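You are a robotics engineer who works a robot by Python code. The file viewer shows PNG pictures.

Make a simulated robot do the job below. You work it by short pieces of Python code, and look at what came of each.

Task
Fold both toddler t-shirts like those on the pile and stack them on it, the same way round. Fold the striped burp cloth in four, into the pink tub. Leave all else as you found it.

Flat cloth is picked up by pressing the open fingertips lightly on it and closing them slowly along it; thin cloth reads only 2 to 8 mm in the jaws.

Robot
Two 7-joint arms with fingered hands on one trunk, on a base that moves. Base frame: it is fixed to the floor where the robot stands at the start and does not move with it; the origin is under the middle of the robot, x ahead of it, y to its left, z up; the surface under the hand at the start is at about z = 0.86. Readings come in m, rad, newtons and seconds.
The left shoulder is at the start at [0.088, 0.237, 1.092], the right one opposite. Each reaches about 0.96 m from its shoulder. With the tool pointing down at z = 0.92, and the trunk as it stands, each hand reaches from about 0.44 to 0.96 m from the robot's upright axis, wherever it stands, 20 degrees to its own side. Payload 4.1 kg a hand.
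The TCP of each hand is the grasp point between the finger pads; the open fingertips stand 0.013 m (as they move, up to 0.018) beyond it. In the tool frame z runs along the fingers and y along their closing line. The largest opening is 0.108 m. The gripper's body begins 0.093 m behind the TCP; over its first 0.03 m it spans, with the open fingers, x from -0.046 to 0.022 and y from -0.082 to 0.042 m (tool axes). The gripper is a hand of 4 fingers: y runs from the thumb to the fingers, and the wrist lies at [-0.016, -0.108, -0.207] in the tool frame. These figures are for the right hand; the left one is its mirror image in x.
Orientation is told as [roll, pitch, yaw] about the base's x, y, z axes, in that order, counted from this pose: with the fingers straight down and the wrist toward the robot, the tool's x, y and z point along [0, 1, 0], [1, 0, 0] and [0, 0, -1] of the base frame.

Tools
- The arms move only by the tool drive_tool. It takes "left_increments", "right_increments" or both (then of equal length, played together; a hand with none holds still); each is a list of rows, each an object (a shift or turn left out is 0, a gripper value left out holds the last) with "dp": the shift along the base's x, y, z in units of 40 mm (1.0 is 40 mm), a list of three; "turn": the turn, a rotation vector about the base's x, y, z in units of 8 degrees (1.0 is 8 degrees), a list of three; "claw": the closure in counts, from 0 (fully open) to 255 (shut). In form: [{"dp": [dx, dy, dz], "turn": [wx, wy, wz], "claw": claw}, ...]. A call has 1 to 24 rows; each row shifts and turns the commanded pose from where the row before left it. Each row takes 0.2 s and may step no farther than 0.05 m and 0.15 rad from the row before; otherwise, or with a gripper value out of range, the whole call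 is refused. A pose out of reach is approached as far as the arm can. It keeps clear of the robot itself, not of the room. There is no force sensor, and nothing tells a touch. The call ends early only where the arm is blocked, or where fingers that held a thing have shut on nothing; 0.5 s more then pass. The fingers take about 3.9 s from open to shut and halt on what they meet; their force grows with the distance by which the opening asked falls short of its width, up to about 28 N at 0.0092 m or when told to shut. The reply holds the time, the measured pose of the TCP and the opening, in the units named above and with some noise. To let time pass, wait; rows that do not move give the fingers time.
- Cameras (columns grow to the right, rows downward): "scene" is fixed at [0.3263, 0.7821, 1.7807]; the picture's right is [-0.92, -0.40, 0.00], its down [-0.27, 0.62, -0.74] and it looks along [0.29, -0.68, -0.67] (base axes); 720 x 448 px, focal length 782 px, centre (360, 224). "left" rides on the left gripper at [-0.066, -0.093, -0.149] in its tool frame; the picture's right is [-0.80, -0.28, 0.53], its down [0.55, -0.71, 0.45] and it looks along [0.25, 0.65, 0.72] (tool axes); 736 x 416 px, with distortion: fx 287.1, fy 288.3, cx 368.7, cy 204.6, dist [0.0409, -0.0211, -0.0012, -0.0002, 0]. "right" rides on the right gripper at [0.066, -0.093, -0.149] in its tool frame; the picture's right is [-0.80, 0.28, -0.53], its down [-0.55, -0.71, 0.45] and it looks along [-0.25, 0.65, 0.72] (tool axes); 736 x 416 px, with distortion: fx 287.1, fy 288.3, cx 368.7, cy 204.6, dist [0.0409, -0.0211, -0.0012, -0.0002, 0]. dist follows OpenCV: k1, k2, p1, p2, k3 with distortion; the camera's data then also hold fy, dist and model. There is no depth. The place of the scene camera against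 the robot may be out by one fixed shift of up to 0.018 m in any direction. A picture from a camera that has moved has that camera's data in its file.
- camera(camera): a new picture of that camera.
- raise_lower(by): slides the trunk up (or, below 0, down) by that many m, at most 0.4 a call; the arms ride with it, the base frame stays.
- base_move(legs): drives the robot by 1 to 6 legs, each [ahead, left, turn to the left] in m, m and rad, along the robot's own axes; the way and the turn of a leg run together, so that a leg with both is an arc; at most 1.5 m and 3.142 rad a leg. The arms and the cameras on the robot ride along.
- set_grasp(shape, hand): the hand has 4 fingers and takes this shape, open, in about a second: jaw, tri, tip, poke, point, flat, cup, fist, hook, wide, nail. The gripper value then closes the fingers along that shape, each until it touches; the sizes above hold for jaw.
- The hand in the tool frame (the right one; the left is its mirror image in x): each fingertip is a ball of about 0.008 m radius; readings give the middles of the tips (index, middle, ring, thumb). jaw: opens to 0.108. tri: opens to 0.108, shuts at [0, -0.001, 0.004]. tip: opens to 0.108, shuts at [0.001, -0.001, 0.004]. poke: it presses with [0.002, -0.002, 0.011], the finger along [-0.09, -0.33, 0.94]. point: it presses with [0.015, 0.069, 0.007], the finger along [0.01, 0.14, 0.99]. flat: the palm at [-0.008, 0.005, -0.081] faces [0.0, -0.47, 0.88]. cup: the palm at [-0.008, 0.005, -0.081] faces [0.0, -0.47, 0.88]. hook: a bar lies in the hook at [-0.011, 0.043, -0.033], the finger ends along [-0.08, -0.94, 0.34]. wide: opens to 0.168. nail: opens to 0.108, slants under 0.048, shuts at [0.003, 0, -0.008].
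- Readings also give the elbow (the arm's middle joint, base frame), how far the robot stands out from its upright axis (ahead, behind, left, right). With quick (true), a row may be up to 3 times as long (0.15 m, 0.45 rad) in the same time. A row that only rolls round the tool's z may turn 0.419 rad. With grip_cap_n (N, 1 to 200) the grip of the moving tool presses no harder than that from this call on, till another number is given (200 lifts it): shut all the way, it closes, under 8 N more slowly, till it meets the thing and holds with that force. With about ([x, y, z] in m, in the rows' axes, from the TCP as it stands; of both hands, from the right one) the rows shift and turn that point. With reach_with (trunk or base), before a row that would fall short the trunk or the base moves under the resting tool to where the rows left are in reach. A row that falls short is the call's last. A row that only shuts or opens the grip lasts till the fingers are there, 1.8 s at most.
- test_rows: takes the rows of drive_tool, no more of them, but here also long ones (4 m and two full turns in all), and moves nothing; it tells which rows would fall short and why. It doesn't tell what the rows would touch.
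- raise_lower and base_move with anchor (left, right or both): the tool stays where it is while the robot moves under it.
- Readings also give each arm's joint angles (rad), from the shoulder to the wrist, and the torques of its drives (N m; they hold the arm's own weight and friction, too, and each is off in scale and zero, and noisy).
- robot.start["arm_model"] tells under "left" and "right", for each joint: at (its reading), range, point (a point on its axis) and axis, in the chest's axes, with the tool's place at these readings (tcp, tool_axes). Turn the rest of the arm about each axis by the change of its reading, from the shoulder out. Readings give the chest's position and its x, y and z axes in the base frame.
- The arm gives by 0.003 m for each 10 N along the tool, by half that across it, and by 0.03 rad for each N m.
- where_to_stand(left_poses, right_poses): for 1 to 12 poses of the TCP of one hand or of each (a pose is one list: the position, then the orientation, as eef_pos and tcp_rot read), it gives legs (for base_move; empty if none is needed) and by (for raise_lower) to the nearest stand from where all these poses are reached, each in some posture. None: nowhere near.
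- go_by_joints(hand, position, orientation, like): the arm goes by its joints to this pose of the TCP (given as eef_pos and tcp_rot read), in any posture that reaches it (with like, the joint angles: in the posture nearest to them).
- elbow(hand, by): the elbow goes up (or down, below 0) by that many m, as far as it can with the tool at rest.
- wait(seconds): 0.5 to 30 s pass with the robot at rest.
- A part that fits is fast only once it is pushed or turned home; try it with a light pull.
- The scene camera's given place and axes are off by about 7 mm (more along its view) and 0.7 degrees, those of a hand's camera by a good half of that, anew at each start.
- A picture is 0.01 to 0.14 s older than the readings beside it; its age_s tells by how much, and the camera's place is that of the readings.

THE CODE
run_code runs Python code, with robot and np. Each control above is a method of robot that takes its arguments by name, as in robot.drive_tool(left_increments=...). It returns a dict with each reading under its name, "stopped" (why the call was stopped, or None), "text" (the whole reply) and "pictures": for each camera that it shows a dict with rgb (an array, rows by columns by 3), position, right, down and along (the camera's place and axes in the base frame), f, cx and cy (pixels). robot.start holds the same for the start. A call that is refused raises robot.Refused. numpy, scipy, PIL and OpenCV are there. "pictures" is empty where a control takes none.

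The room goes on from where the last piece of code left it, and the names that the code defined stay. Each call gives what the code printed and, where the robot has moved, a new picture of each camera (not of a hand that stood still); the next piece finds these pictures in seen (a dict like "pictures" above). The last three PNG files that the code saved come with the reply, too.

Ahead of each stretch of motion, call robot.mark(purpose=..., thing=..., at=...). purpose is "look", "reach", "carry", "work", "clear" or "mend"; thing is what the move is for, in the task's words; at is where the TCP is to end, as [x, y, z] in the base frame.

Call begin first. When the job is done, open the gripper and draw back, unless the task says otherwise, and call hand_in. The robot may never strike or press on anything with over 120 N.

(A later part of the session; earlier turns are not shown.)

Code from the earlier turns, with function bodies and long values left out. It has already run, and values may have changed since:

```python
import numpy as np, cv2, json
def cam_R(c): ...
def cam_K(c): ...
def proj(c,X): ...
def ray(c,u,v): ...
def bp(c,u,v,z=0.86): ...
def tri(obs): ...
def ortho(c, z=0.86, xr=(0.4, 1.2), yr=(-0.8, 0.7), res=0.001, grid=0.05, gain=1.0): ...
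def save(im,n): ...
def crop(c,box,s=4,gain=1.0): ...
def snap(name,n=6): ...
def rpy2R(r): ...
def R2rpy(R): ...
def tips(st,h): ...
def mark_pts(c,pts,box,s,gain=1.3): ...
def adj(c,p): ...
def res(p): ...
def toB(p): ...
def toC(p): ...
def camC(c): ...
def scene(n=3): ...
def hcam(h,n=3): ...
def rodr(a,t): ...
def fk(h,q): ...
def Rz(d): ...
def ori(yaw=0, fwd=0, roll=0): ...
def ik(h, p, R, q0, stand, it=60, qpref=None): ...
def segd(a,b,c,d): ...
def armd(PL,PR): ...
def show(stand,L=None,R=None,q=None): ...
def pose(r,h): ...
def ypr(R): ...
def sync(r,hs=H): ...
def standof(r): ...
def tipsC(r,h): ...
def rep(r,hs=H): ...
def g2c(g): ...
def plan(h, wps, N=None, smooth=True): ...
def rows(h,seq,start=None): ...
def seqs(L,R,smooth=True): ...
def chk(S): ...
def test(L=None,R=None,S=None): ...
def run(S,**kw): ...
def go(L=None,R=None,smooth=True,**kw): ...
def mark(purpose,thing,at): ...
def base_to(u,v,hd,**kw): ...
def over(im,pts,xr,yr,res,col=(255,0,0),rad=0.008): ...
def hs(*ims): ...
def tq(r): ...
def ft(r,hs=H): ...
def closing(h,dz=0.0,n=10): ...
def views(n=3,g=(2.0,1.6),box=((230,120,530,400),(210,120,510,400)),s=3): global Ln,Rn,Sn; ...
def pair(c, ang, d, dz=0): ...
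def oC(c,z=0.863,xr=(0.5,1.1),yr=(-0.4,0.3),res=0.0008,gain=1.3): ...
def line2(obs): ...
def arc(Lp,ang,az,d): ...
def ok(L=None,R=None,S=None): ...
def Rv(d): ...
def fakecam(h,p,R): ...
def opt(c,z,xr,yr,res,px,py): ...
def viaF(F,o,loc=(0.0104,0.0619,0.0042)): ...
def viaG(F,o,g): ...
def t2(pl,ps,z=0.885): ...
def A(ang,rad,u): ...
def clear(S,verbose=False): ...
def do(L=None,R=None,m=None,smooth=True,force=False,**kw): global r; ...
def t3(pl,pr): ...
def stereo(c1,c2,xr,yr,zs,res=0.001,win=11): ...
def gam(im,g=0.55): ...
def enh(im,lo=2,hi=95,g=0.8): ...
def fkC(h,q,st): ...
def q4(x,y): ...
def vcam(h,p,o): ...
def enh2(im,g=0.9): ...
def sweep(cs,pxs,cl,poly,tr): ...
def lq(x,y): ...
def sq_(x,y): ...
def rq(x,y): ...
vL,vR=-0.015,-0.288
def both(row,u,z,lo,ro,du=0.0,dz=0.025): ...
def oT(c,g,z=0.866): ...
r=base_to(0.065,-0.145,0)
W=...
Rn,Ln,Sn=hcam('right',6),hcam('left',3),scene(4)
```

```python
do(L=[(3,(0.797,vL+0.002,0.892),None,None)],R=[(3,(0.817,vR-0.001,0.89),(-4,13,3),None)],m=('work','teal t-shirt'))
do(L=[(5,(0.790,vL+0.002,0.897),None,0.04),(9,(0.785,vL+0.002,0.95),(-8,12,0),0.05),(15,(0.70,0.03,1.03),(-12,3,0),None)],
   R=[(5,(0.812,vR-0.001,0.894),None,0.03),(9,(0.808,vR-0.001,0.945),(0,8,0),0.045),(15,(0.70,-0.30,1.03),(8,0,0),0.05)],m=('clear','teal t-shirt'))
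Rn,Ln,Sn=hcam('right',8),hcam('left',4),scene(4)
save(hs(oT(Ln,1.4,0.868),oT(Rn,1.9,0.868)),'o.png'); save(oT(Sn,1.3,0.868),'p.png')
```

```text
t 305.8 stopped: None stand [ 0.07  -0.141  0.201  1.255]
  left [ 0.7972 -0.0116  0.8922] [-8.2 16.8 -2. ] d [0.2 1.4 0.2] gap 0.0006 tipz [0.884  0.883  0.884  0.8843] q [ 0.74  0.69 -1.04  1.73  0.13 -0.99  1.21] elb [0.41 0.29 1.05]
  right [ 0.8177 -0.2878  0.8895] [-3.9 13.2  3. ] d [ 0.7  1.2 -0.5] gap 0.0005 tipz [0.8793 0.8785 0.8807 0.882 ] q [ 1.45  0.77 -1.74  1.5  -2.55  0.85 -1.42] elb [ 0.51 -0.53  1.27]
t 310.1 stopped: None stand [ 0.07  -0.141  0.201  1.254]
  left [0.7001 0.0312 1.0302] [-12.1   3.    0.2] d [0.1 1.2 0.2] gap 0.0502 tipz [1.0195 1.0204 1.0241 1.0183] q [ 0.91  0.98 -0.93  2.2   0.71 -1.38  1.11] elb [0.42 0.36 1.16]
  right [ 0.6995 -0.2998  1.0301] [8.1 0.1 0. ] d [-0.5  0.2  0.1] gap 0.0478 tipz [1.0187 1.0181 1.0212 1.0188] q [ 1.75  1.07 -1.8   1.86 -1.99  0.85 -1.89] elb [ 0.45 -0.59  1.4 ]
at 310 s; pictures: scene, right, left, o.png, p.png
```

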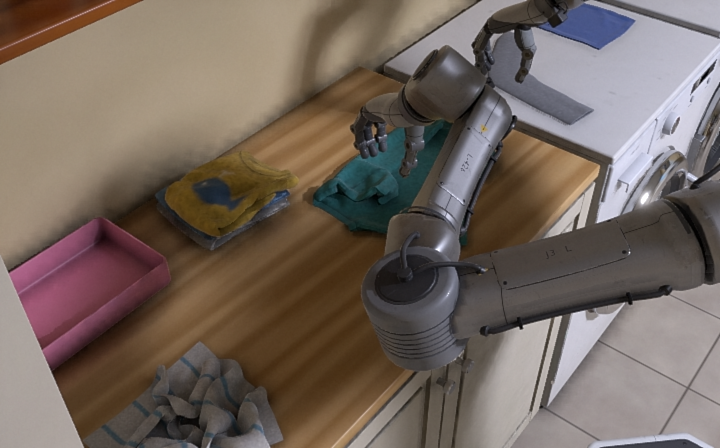

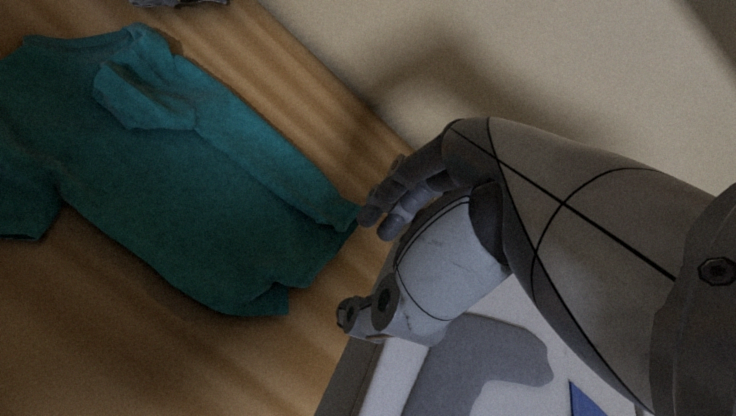

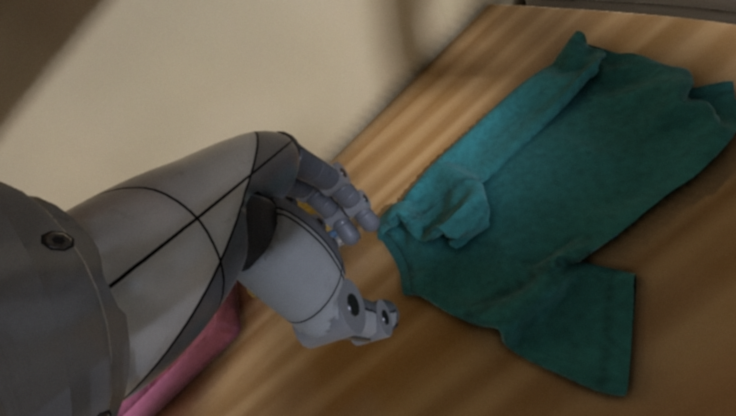

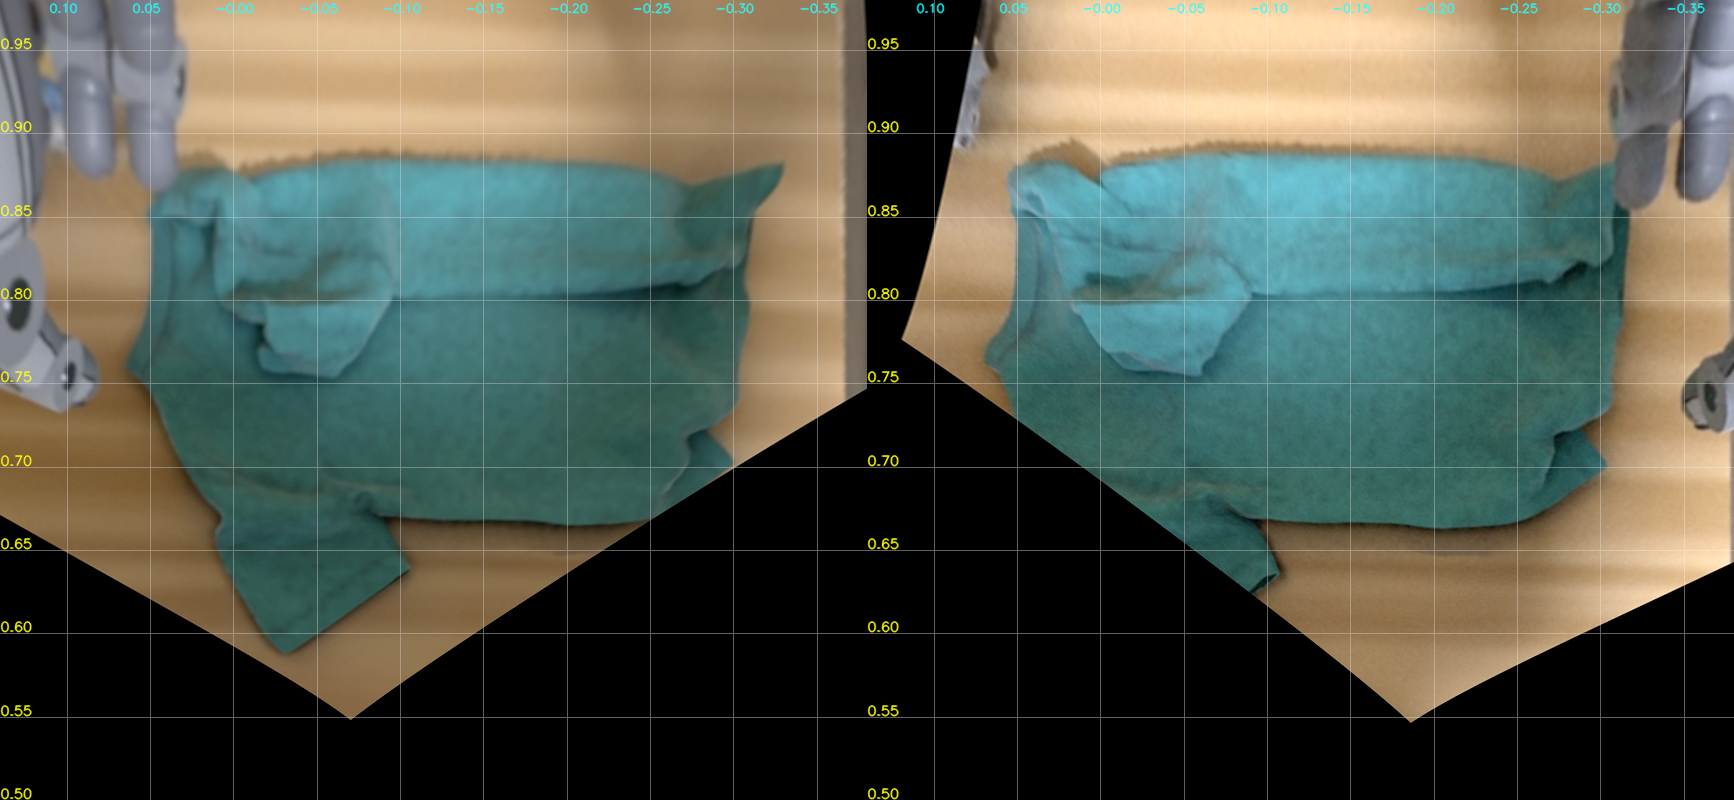

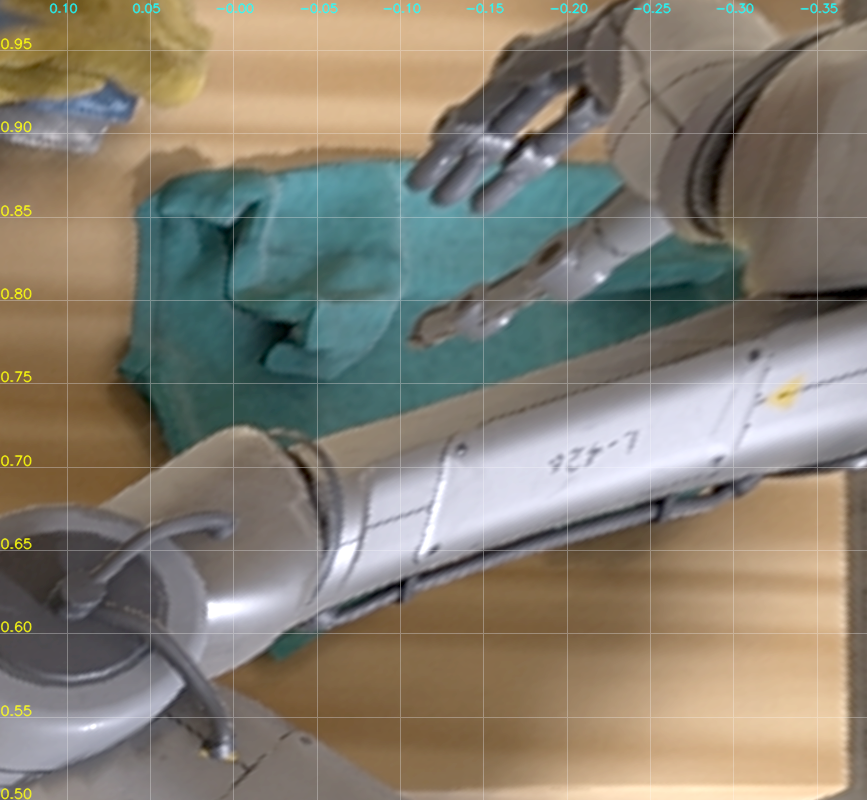

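```python
Rn=hcam('right',30); Ln=hcam('left',10)
save(enh2(crop(Rn,(180,170,380,340),7,1.0)),'a.png')
save(enh2(crop(Ln,(540,10,736,200),7,1.0)),'b.png')
for n,obs in [('far hem tip',[(Ln,579,31),(Rn,358,207)]),('collar near',[(Ln,406,293),(Rn,26,38)]),('cuff under',[(Ln,636,274),(Rn,39,241)]),('armpit far',[(Ln,484,183),(Rn,195,130)]),('sleeve far',[(Ln,489,226),(Rn,127,127)]),('notch',[(Ln,690,97),(Rn,277,282)]),('tip',[(Ln,733,82),(Rn,288,314)])]:
    p,e=tri(obs); print(n,np.round(p,3),np.round(e,1).tolist())
```

```text
far hem tip [ 0.85  -0.298  0.898] [[-0.3, -0.2], [-0.2, 0.2]]
collar near [0.758 0.061 0.873] [[-1.1, -1.3], [-1.6, 1.3]]
cuff under [ 0.638 -0.107  0.865] [[1.8, 1.1], [1.6, -1.3]]
armpit far [ 0.8   -0.096  0.872] [[-1.1, -1.0], [-1.1, 1.2]]
sleeve far [ 0.753 -0.06   0.872] [[-0.8, -0.8], [-0.9, 0.8]]
notch [ 0.72  -0.276  0.865] [[-1.6, -0.8], [-0.8, 1.1]]
tip [ 0.703 -0.306  0.861] [[0.2, 0.1], [0.1, -0.1]]
at 310 s; pictures: a.png, b.png
```

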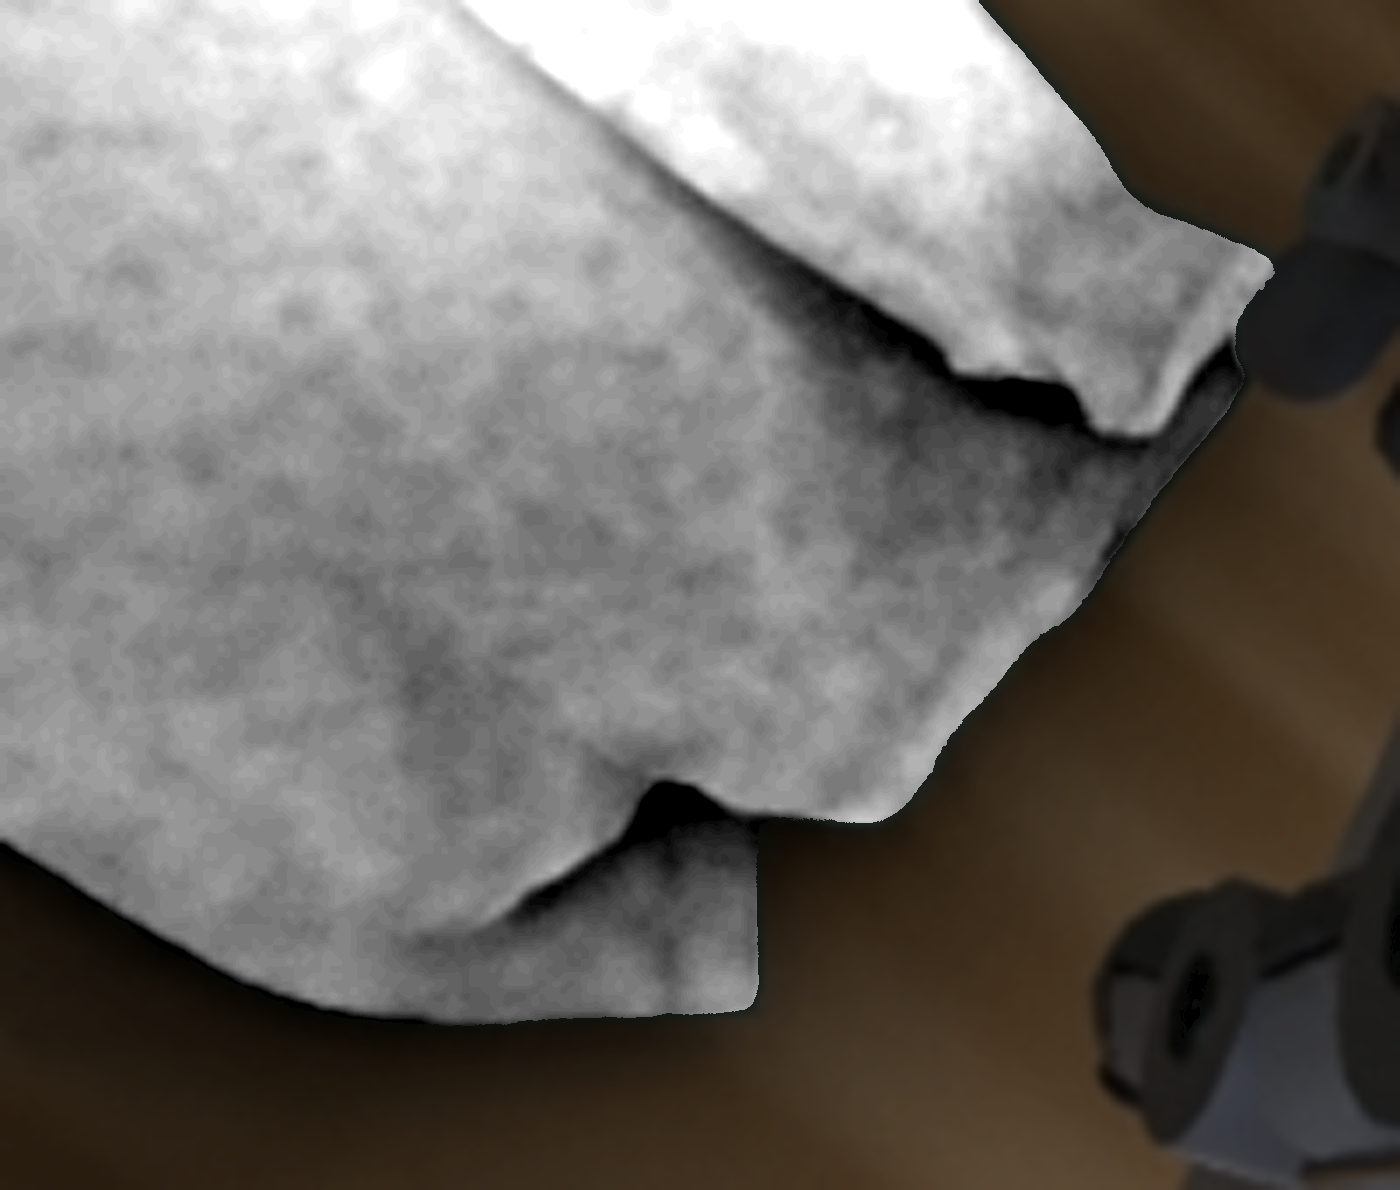

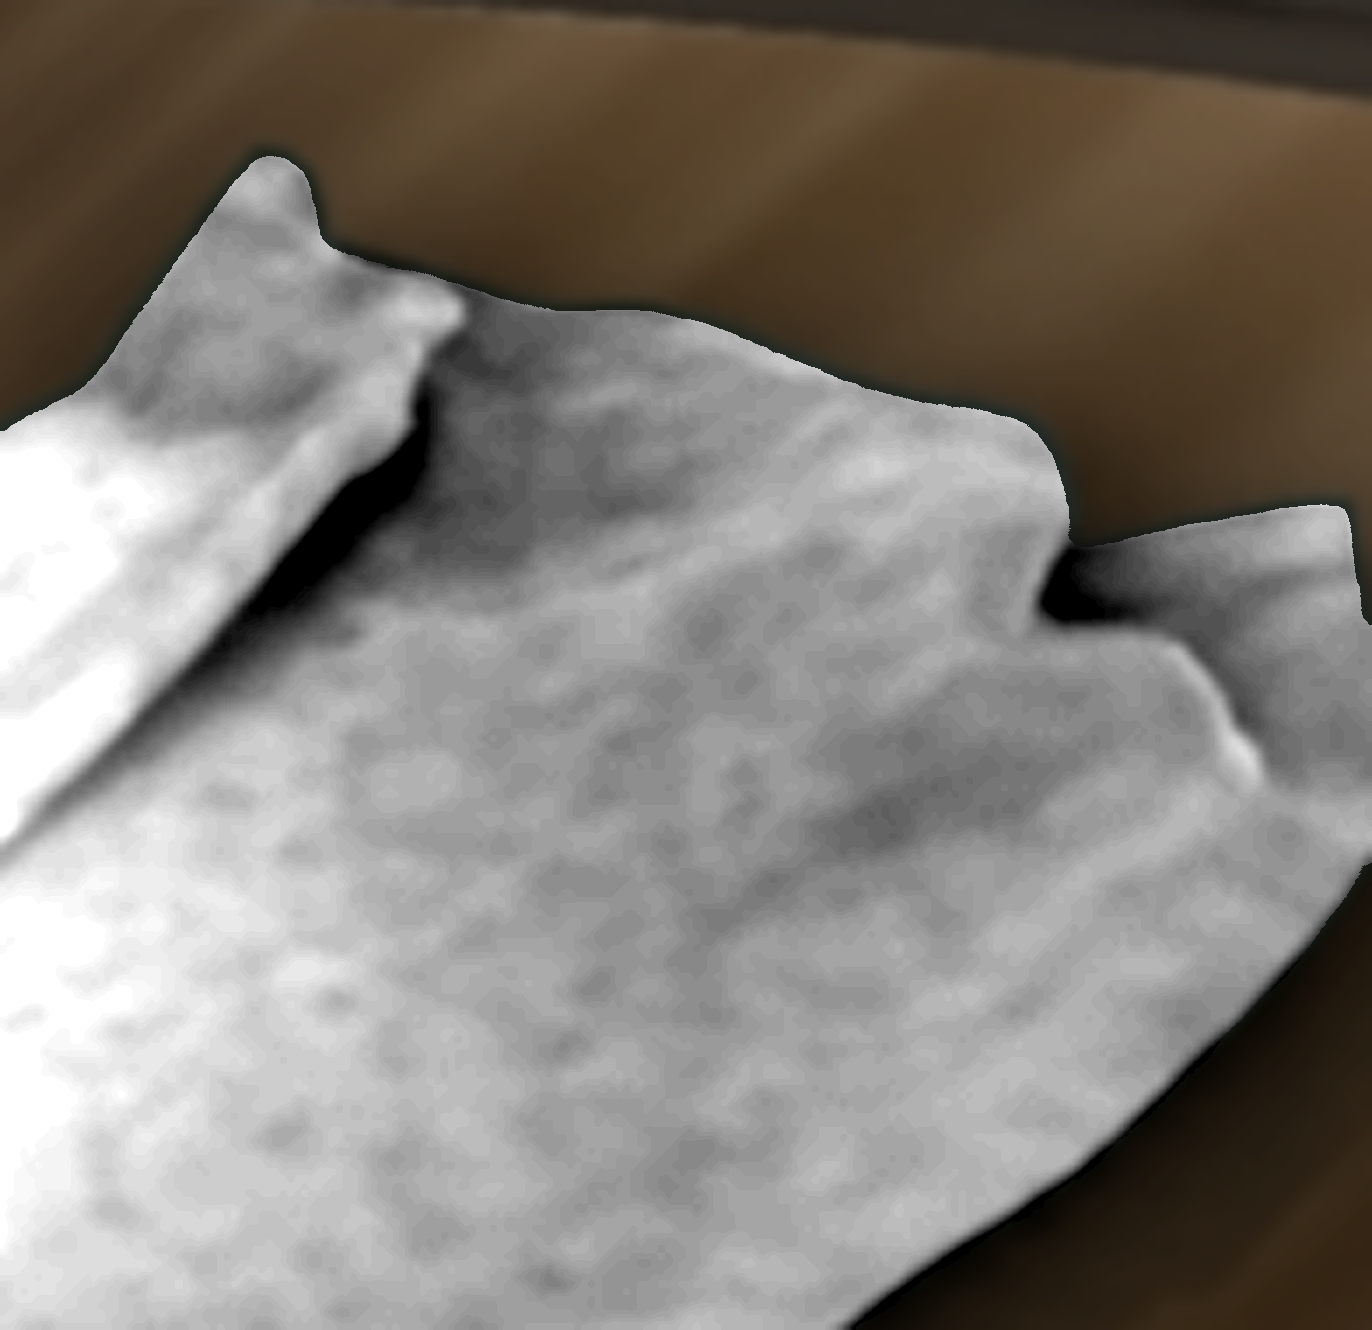

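```python
def viaT(T,o,g,h='right'):
    sx=1 if h=='right' else -1
    return np.array(T)-ori(*o)@np.array([sx*(0.001-0.008*g/0.108),-(g/2+0.008),0.003])
oR=(0,14,0); g=0.03
do(L=[(7,(0.63,-0.038,0.925),(-6,3,0),0.036),(12,(0.629,-0.04,0.885),None,None),(18,(0.629,-0.04,0.8712),None,None)],
   R=[(7,viaT((0.70,-0.288,0.91),oR,g),oR,g),(11,viaT((0.70,-0.288,0.8693),oR,g),None,None),(12,None,None,None),(18,viaT((0.668,-0.288,0.8693),oR,g),None,None)],m=('reach','teal t-shirt'))
Rn,Ln,Sn=hcam('right',8),hcam('left',4),scene(4)
print(np.round(tipsC(r,'left'),3),np.round(tipsC(r,'right'),3))
def oH(c,g,xr,yr,z=0.864): return gam(ortho(c,z,xr,yr,0.0003,gain=g),0.7)
save(hs(oH(Ln,1.5,(0.56,0.80),(-0.2,0.08)),oH(Rn,2.0,(0.60,0.84),(-0.38,-0.1))),'o.png')
```

```text
t 314.1 stopped: None stand [ 0.07  -0.141  0.201  1.255]
  left [ 0.6286 -0.0395  0.8753] [-6.1  2.9  0.1] d [-0.4  0.5  4.1] gap 0.0358 tipz [0.8641 0.8646 0.8695 0.8628] q [ 0.69  0.73 -1.18  2.15  0.22 -1.46  1.36] elb [0.39 0.3  1.04]
  right [ 0.6893 -0.286   0.8797] [ 0.2 13.9  0.1] d [-0.3  0.8  1.9] gap 0.0289 tipz [0.8732 0.8726 0.8773 0.8632] q [ 1.4   0.86 -1.76  1.96 -2.76  1.16 -1.25] elb [ 0.5  -0.56  1.27]
[[ 0.653 -0.051  0.872]
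 [ 0.656 -0.033  0.873]
 [ 0.658 -0.015  0.878]
 [ 0.604 -0.035  0.871]] [[ 0.712 -0.278  0.881]
 [ 0.712 -0.296  0.881]
 [ 0.713 -0.313  0.885]
 [ 0.668 -0.287  0.871]]
at 314 s; pictures: scene, right, left, o.png
```

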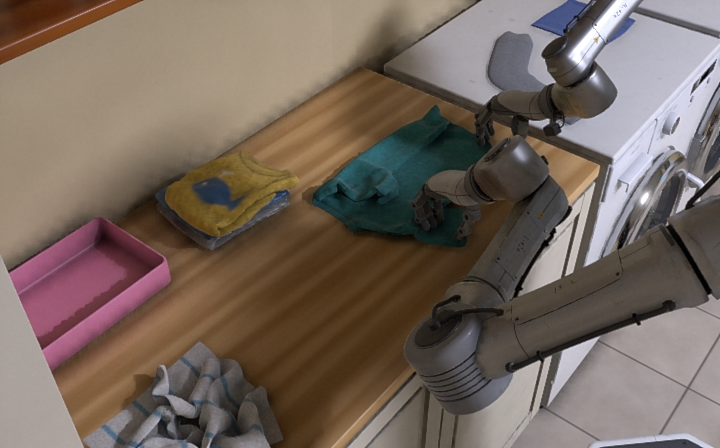

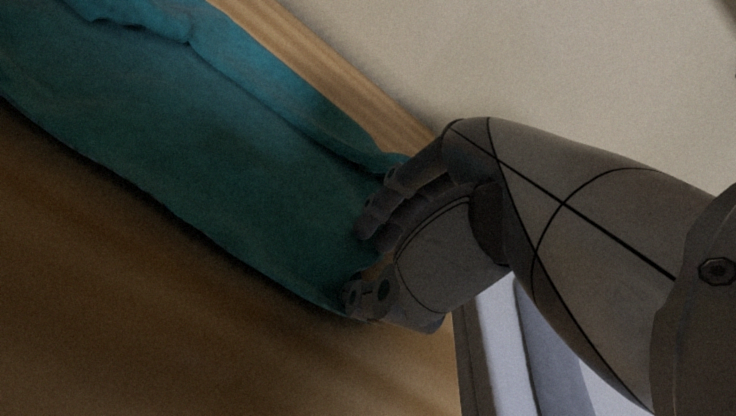

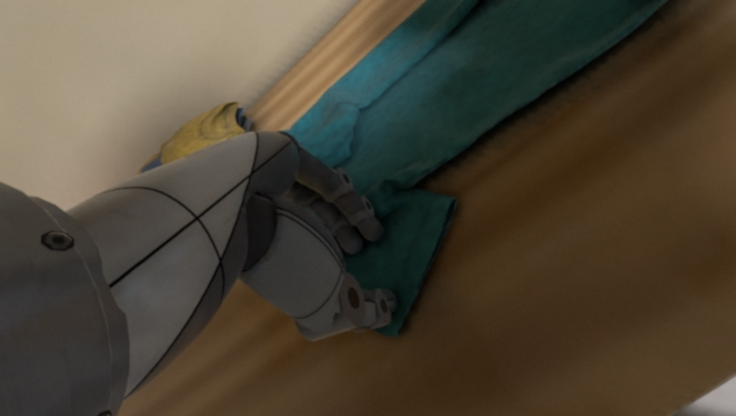

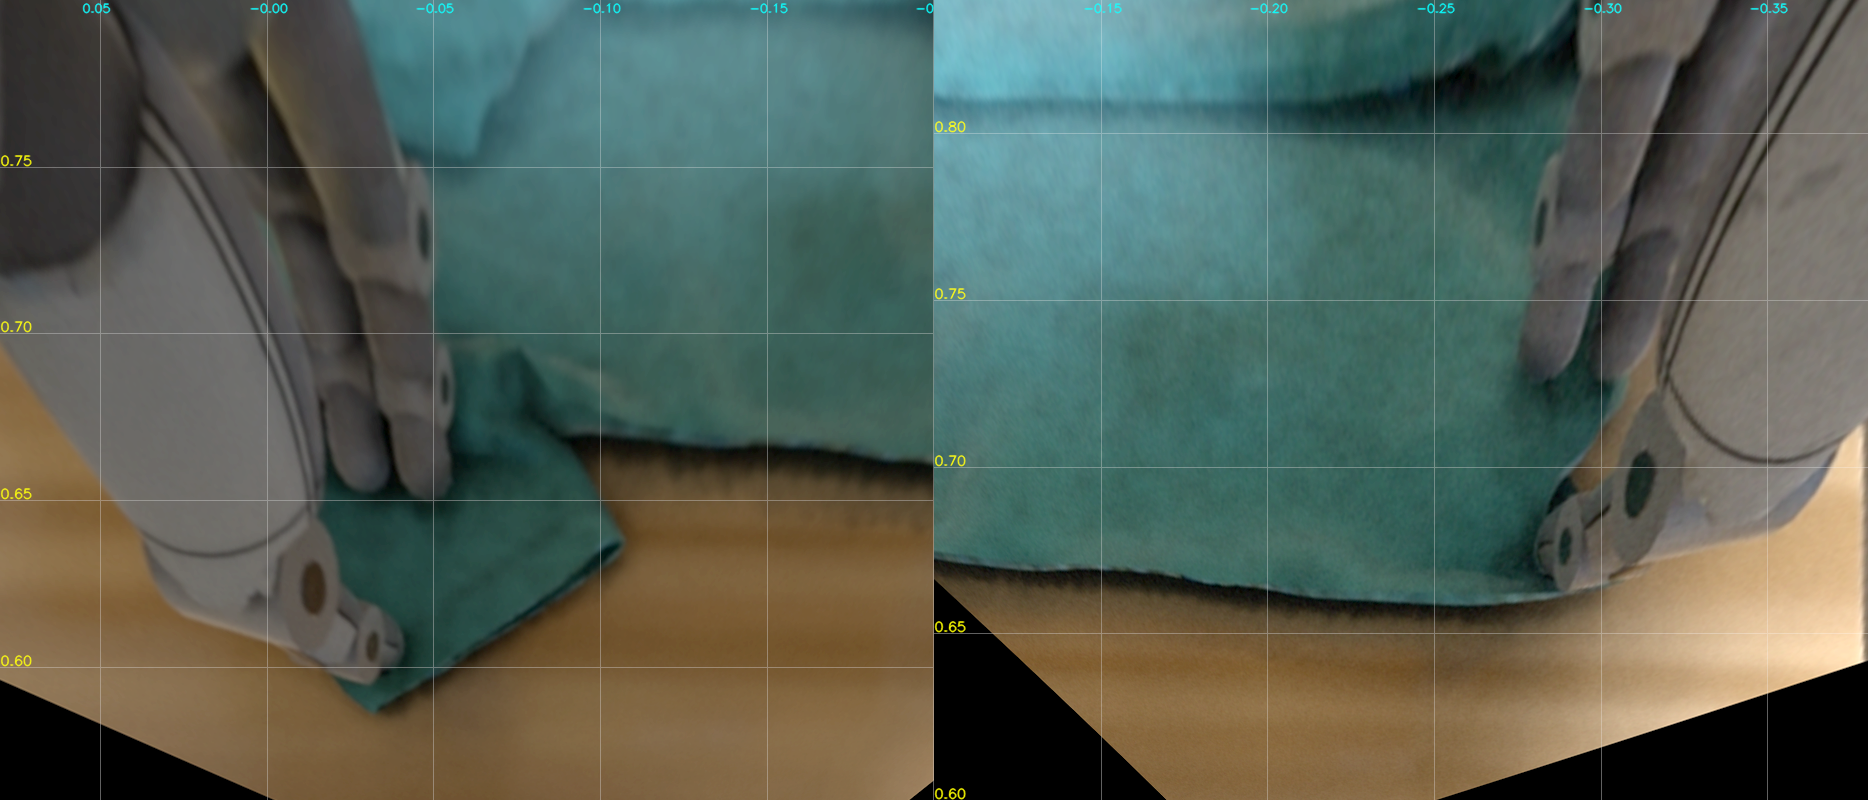

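```python
oR2=(8,3,0)
pR=viaT((0.668,-0.287,0.8688),oR2,0.027); print(pR)
do(L=[(3,None,None,None),(10,(0.6405,-0.0412,0.8712),(-6,4,0),0.012),(12,(0.646,-0.042,0.8712),None,0.0),(15,None,None,None)],
   R=[(3,pR,oR2,0.027),(10,pR+(0.0075,0.001,0),(8,4,0),0.012),(12,pR+(0.012,0.002,0),None,0.0),(15,None,None,None)],m=('reach','teal t-shirt'))
views(5,g=(2.6,2.4))
print(np.round(tipsC(r,'left'),3),np.round(tipsC(r,'right'),3))
```

```text
[ 0.68896693 -0.28304346  0.87292111]
t 317.5 stopped: None stand [ 0.07  -0.141  0.201  1.255]
  left [ 0.6461 -0.0416  0.873 ] [-6.   3.9 -0.3] d [0.1 0.4 1.8] gap 0.0019 tipz [0.8614 0.8628 0.8648 0.8648] q [ 0.71  0.73 -1.18  2.11  0.21 -1.41  1.36] elb [0.4  0.3  1.04]
  right [ 0.7005 -0.2808  0.8739] [ 8.   4.1 -0.1] d [-0.4  0.2  1. ] gap 0.0042 tipz [0.8622 0.8629 0.8649 0.8661] q [ 1.5   0.86 -1.84  1.8  -2.49  0.85 -1.5 ] elb [ 0.5  -0.55  1.3 ]
[[ 0.652 -0.057  0.869]
 [ 0.655 -0.033  0.871]
 [ 0.653 -0.013  0.873]
 [ 0.646 -0.044  0.873]] [[ 0.711 -0.27   0.87 ]
 [ 0.709 -0.291  0.871]
 [ 0.709 -0.307  0.873]
 [ 0.699 -0.278  0.874]]
at 318 s; pictures: scene, right, left, h.png
```

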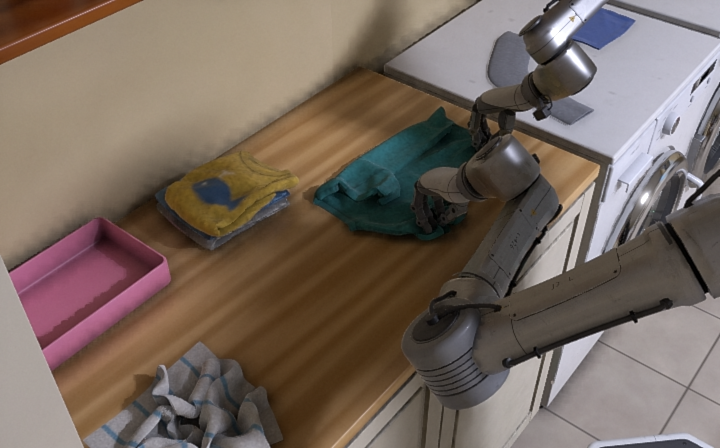

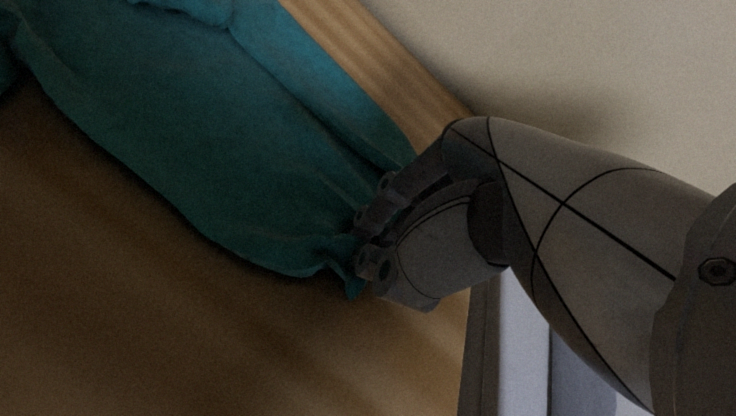

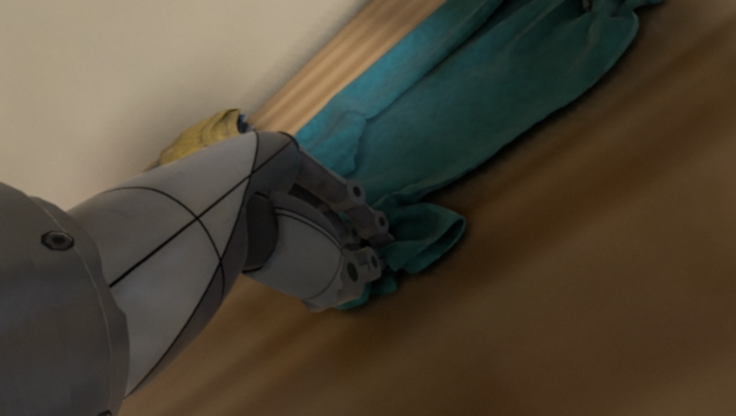

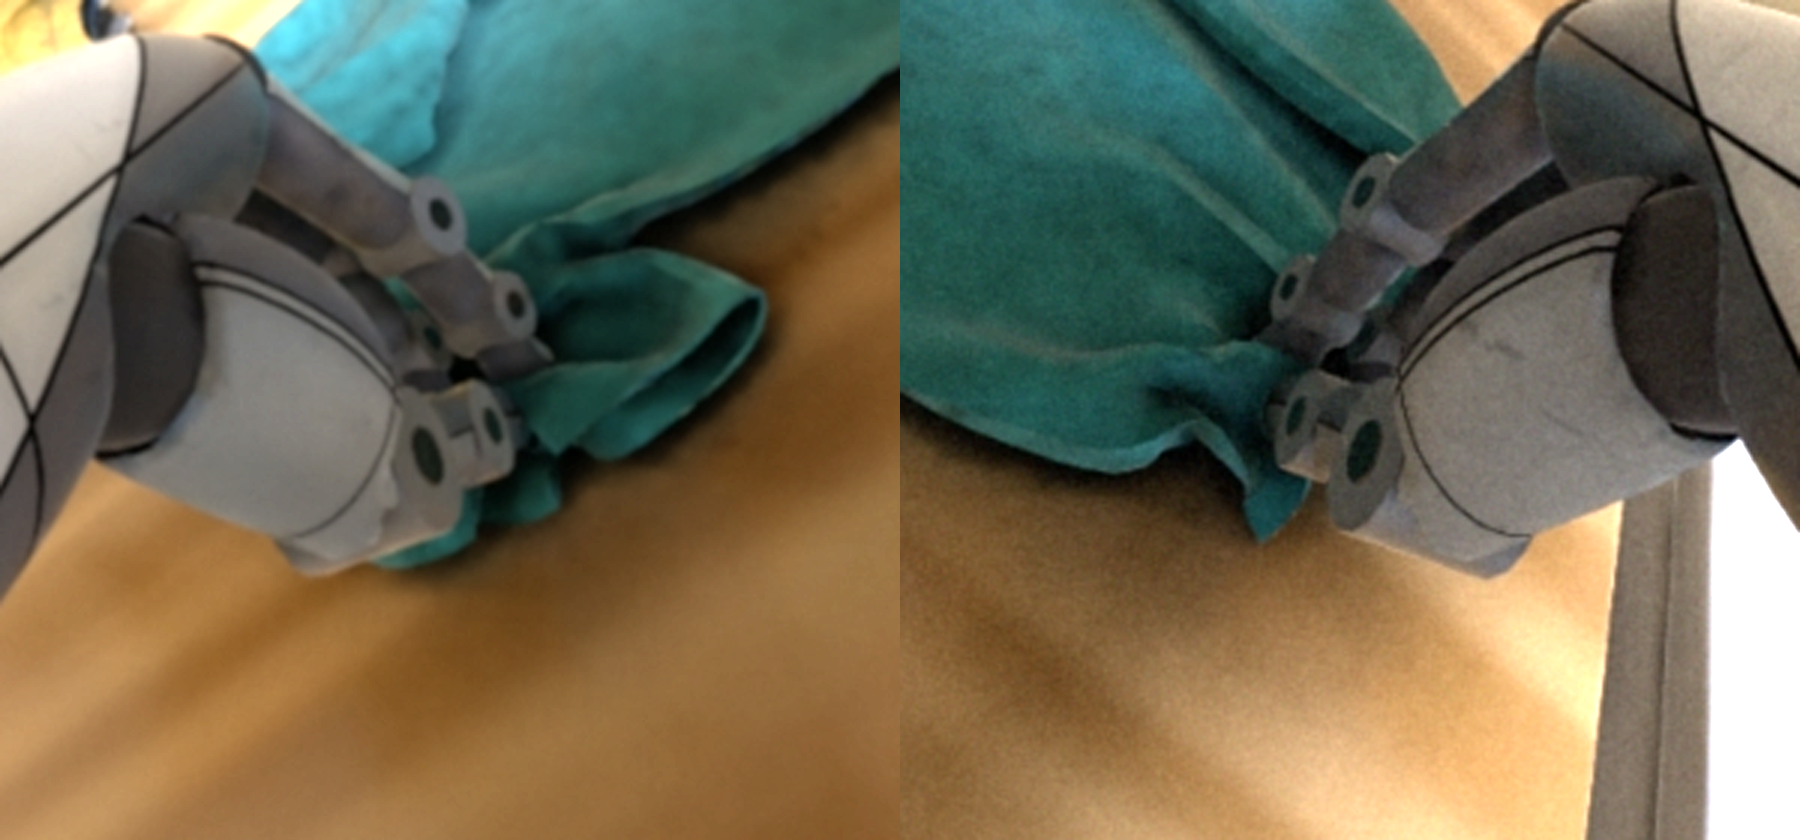

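```python
vl,vr=-0.041,-0.282
do(L=[(4,(0.66,vl,0.908),(-6,0,0),None),(8,(0.70,vl,0.943),(-6,-6,0),None),(12,(0.748,vl,0.946),(-6,-12,0),None),(17,(0.792,vl+0.002,0.905),(-6,-18,0),None)],
   R=[(4,(0.705,vr,0.892),(8,-2,0),None),(8,(0.72,vr,0.907),(7,-9,0),None),(12,(0.744,vr,0.908),(6,-16,0),None),(17,(0.765,vr-0.002,0.892),(5,-22,0),None)],m=('work','teal t-shirt'))
Rn,Ln,Sn=hcam('right',8),hcam('left',4),scene(4)
def oU(c,g,z=0.872): return gam(ortho(c,z,(0.62,0.93),(-0.36,0.10),0.0005,gain=g),0.7)
save(np.vstack([oU(Ln,1.5),oU(Rn,2.0),oU(Sn,1.3)]),'o.png')
```

```text
t 322.2 stopped: None stand [ 0.07  -0.141  0.201  1.255]
  left [ 0.7927 -0.0387  0.9048] [ -6.2 -17.9  -0.1] d [ 0.7  0.3 -0.2] gap 0.0007 tipz [0.8891 0.8904 0.8963 0.8964] q [ 1.06  0.56 -1.04  1.45  0.91 -1.39  0.92] elb [0.5  0.21 1.12]
  right [ 0.766  -0.2838  0.8914] [  5.2 -21.9   0.3] d [ 1.   0.2 -0.6] gap 0.002 tipz [0.8754 0.878  0.8809 0.8846] q [ 1.51  0.71 -1.84  1.14 -1.42  0.86 -2.5 ] elb [ 0.52 -0.5   1.28]
at 322 s; pictures: scene, right, left, o.png
```

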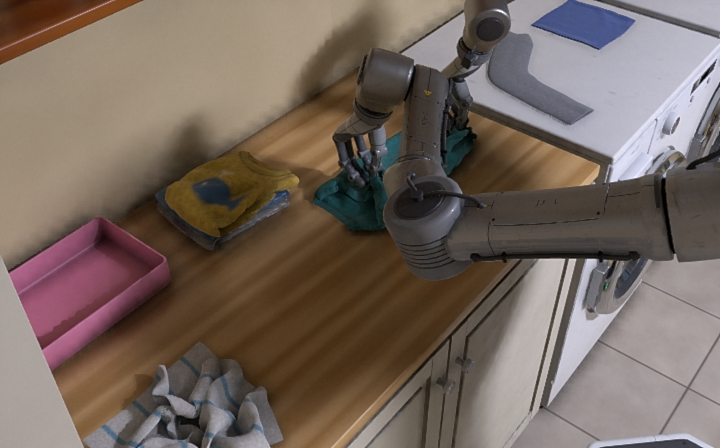

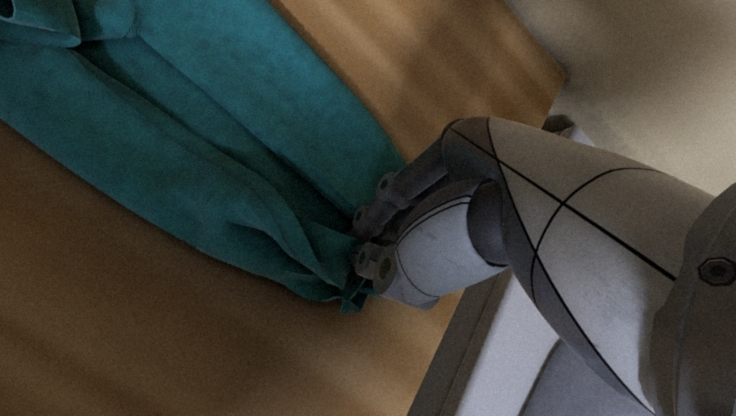

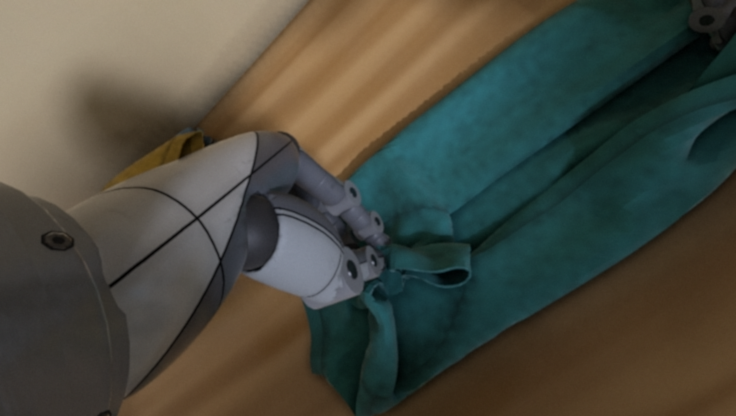

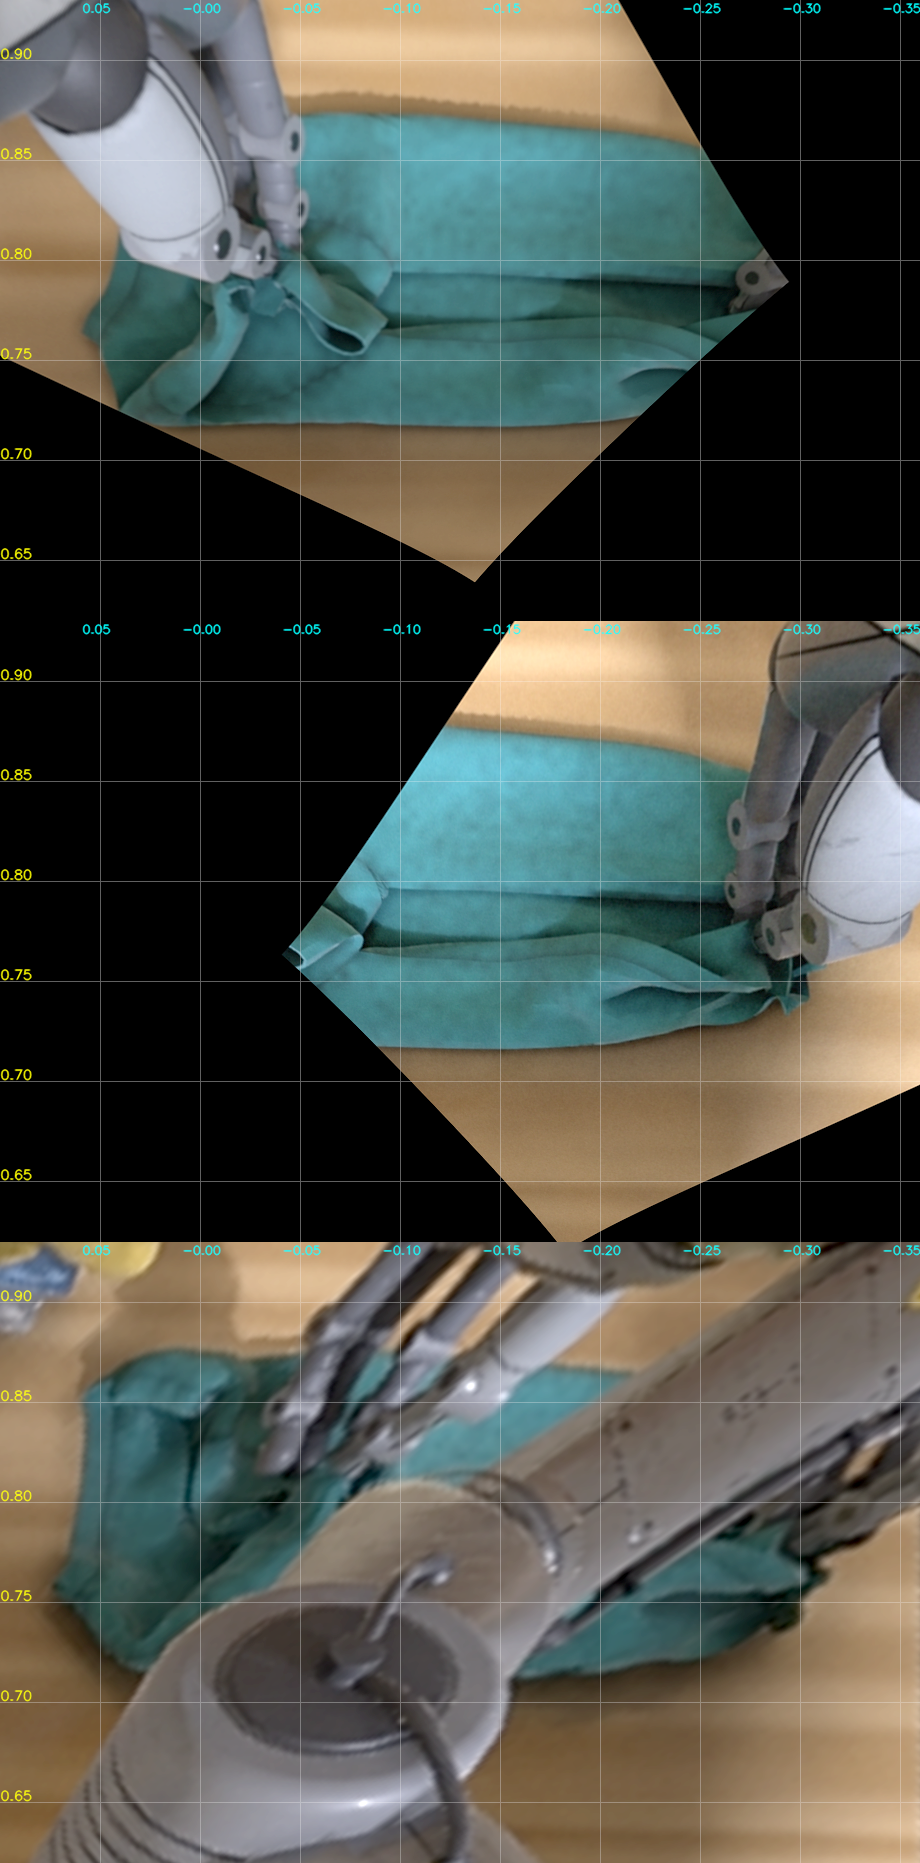

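```python
do(L=[(4,(0.817,vl+0.002,0.897),(-6,-22,0),None)],R=[(4,(0.769,vr-0.002,0.888),(5,-22,0),None)],m=('work','teal t-shirt'))
do(L=[(5,(0.832,vl+0.002,0.902),(-6,-18,0),0.03),(9,(0.84,vl+0.002,0.945),(-6,-10,0),0.04),(15,(0.77,0.05,1.03),(-25,-4,0),0.045)],
   R=[(5,(0.782,vr-0.002,0.893),(5,-18,0),0.026),(9,(0.787,vr-0.002,0.94),(5,-10,0),0.036),(15,(0.73,-0.27,1.03),(0,-5,0),0.045)],m=('clear','teal t-shirt'))
Rn,Ln,Sn=hcam('right',8),hcam('left',4),scene(4)
save(np.vstack([oU(Ln,1.5),oU(Rn,2.0),oU(Sn,1.3)]),'o.png')
```

```text
t 323.8 stopped: None stand [ 0.07  -0.141  0.201  1.255]
  left [ 0.8181 -0.0383  0.8968] [ -6.2 -21.8   0.1] d [ 1.1  0.7 -0.2] gap 0.0006 tipz [0.8804 0.882  0.8881 0.8884] q [ 1.13  0.48 -1.05  1.23  1.   -1.37  0.8 ] elb [0.51 0.18 1.14]
  right [ 0.7698 -0.2839  0.8876] [  5.3 -21.9   0.3] d [ 0.8  0.1 -0.4] gap 0.002 tipz [0.8716 0.8742 0.8771 0.8808] q [ 1.5   0.7  -1.84  1.12 -1.42  0.86 -2.51] elb [ 0.52 -0.5   1.28]
t 328.1 stopped: None stand [ 0.07  -0.141  0.201  1.256]
  left [0.7698 0.0514 1.0298] [-24.7  -3.9  -0. ] d [-0.2  1.4 -0.2] gap 0.0448 tipz [1.0153 1.0162 1.0196 1.0206] q [ 1.03  0.94 -0.91  1.86  1.04 -1.24  0.65] elb [0.44 0.34 1.18]
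  right [ 0.7294 -0.2681  1.0308] [ 0.1 -4.7 -0. ] d [-0.6  1.9  0.8] gap 0.0448 tipz [1.0169 1.0155 1.0195 1.0221] q [ 1.86  0.9  -1.94  1.66 -1.78  0.85 -1.85] elb [ 0.48 -0.53  1.42]
at 328 s; pictures: scene, right, left, o.png
```

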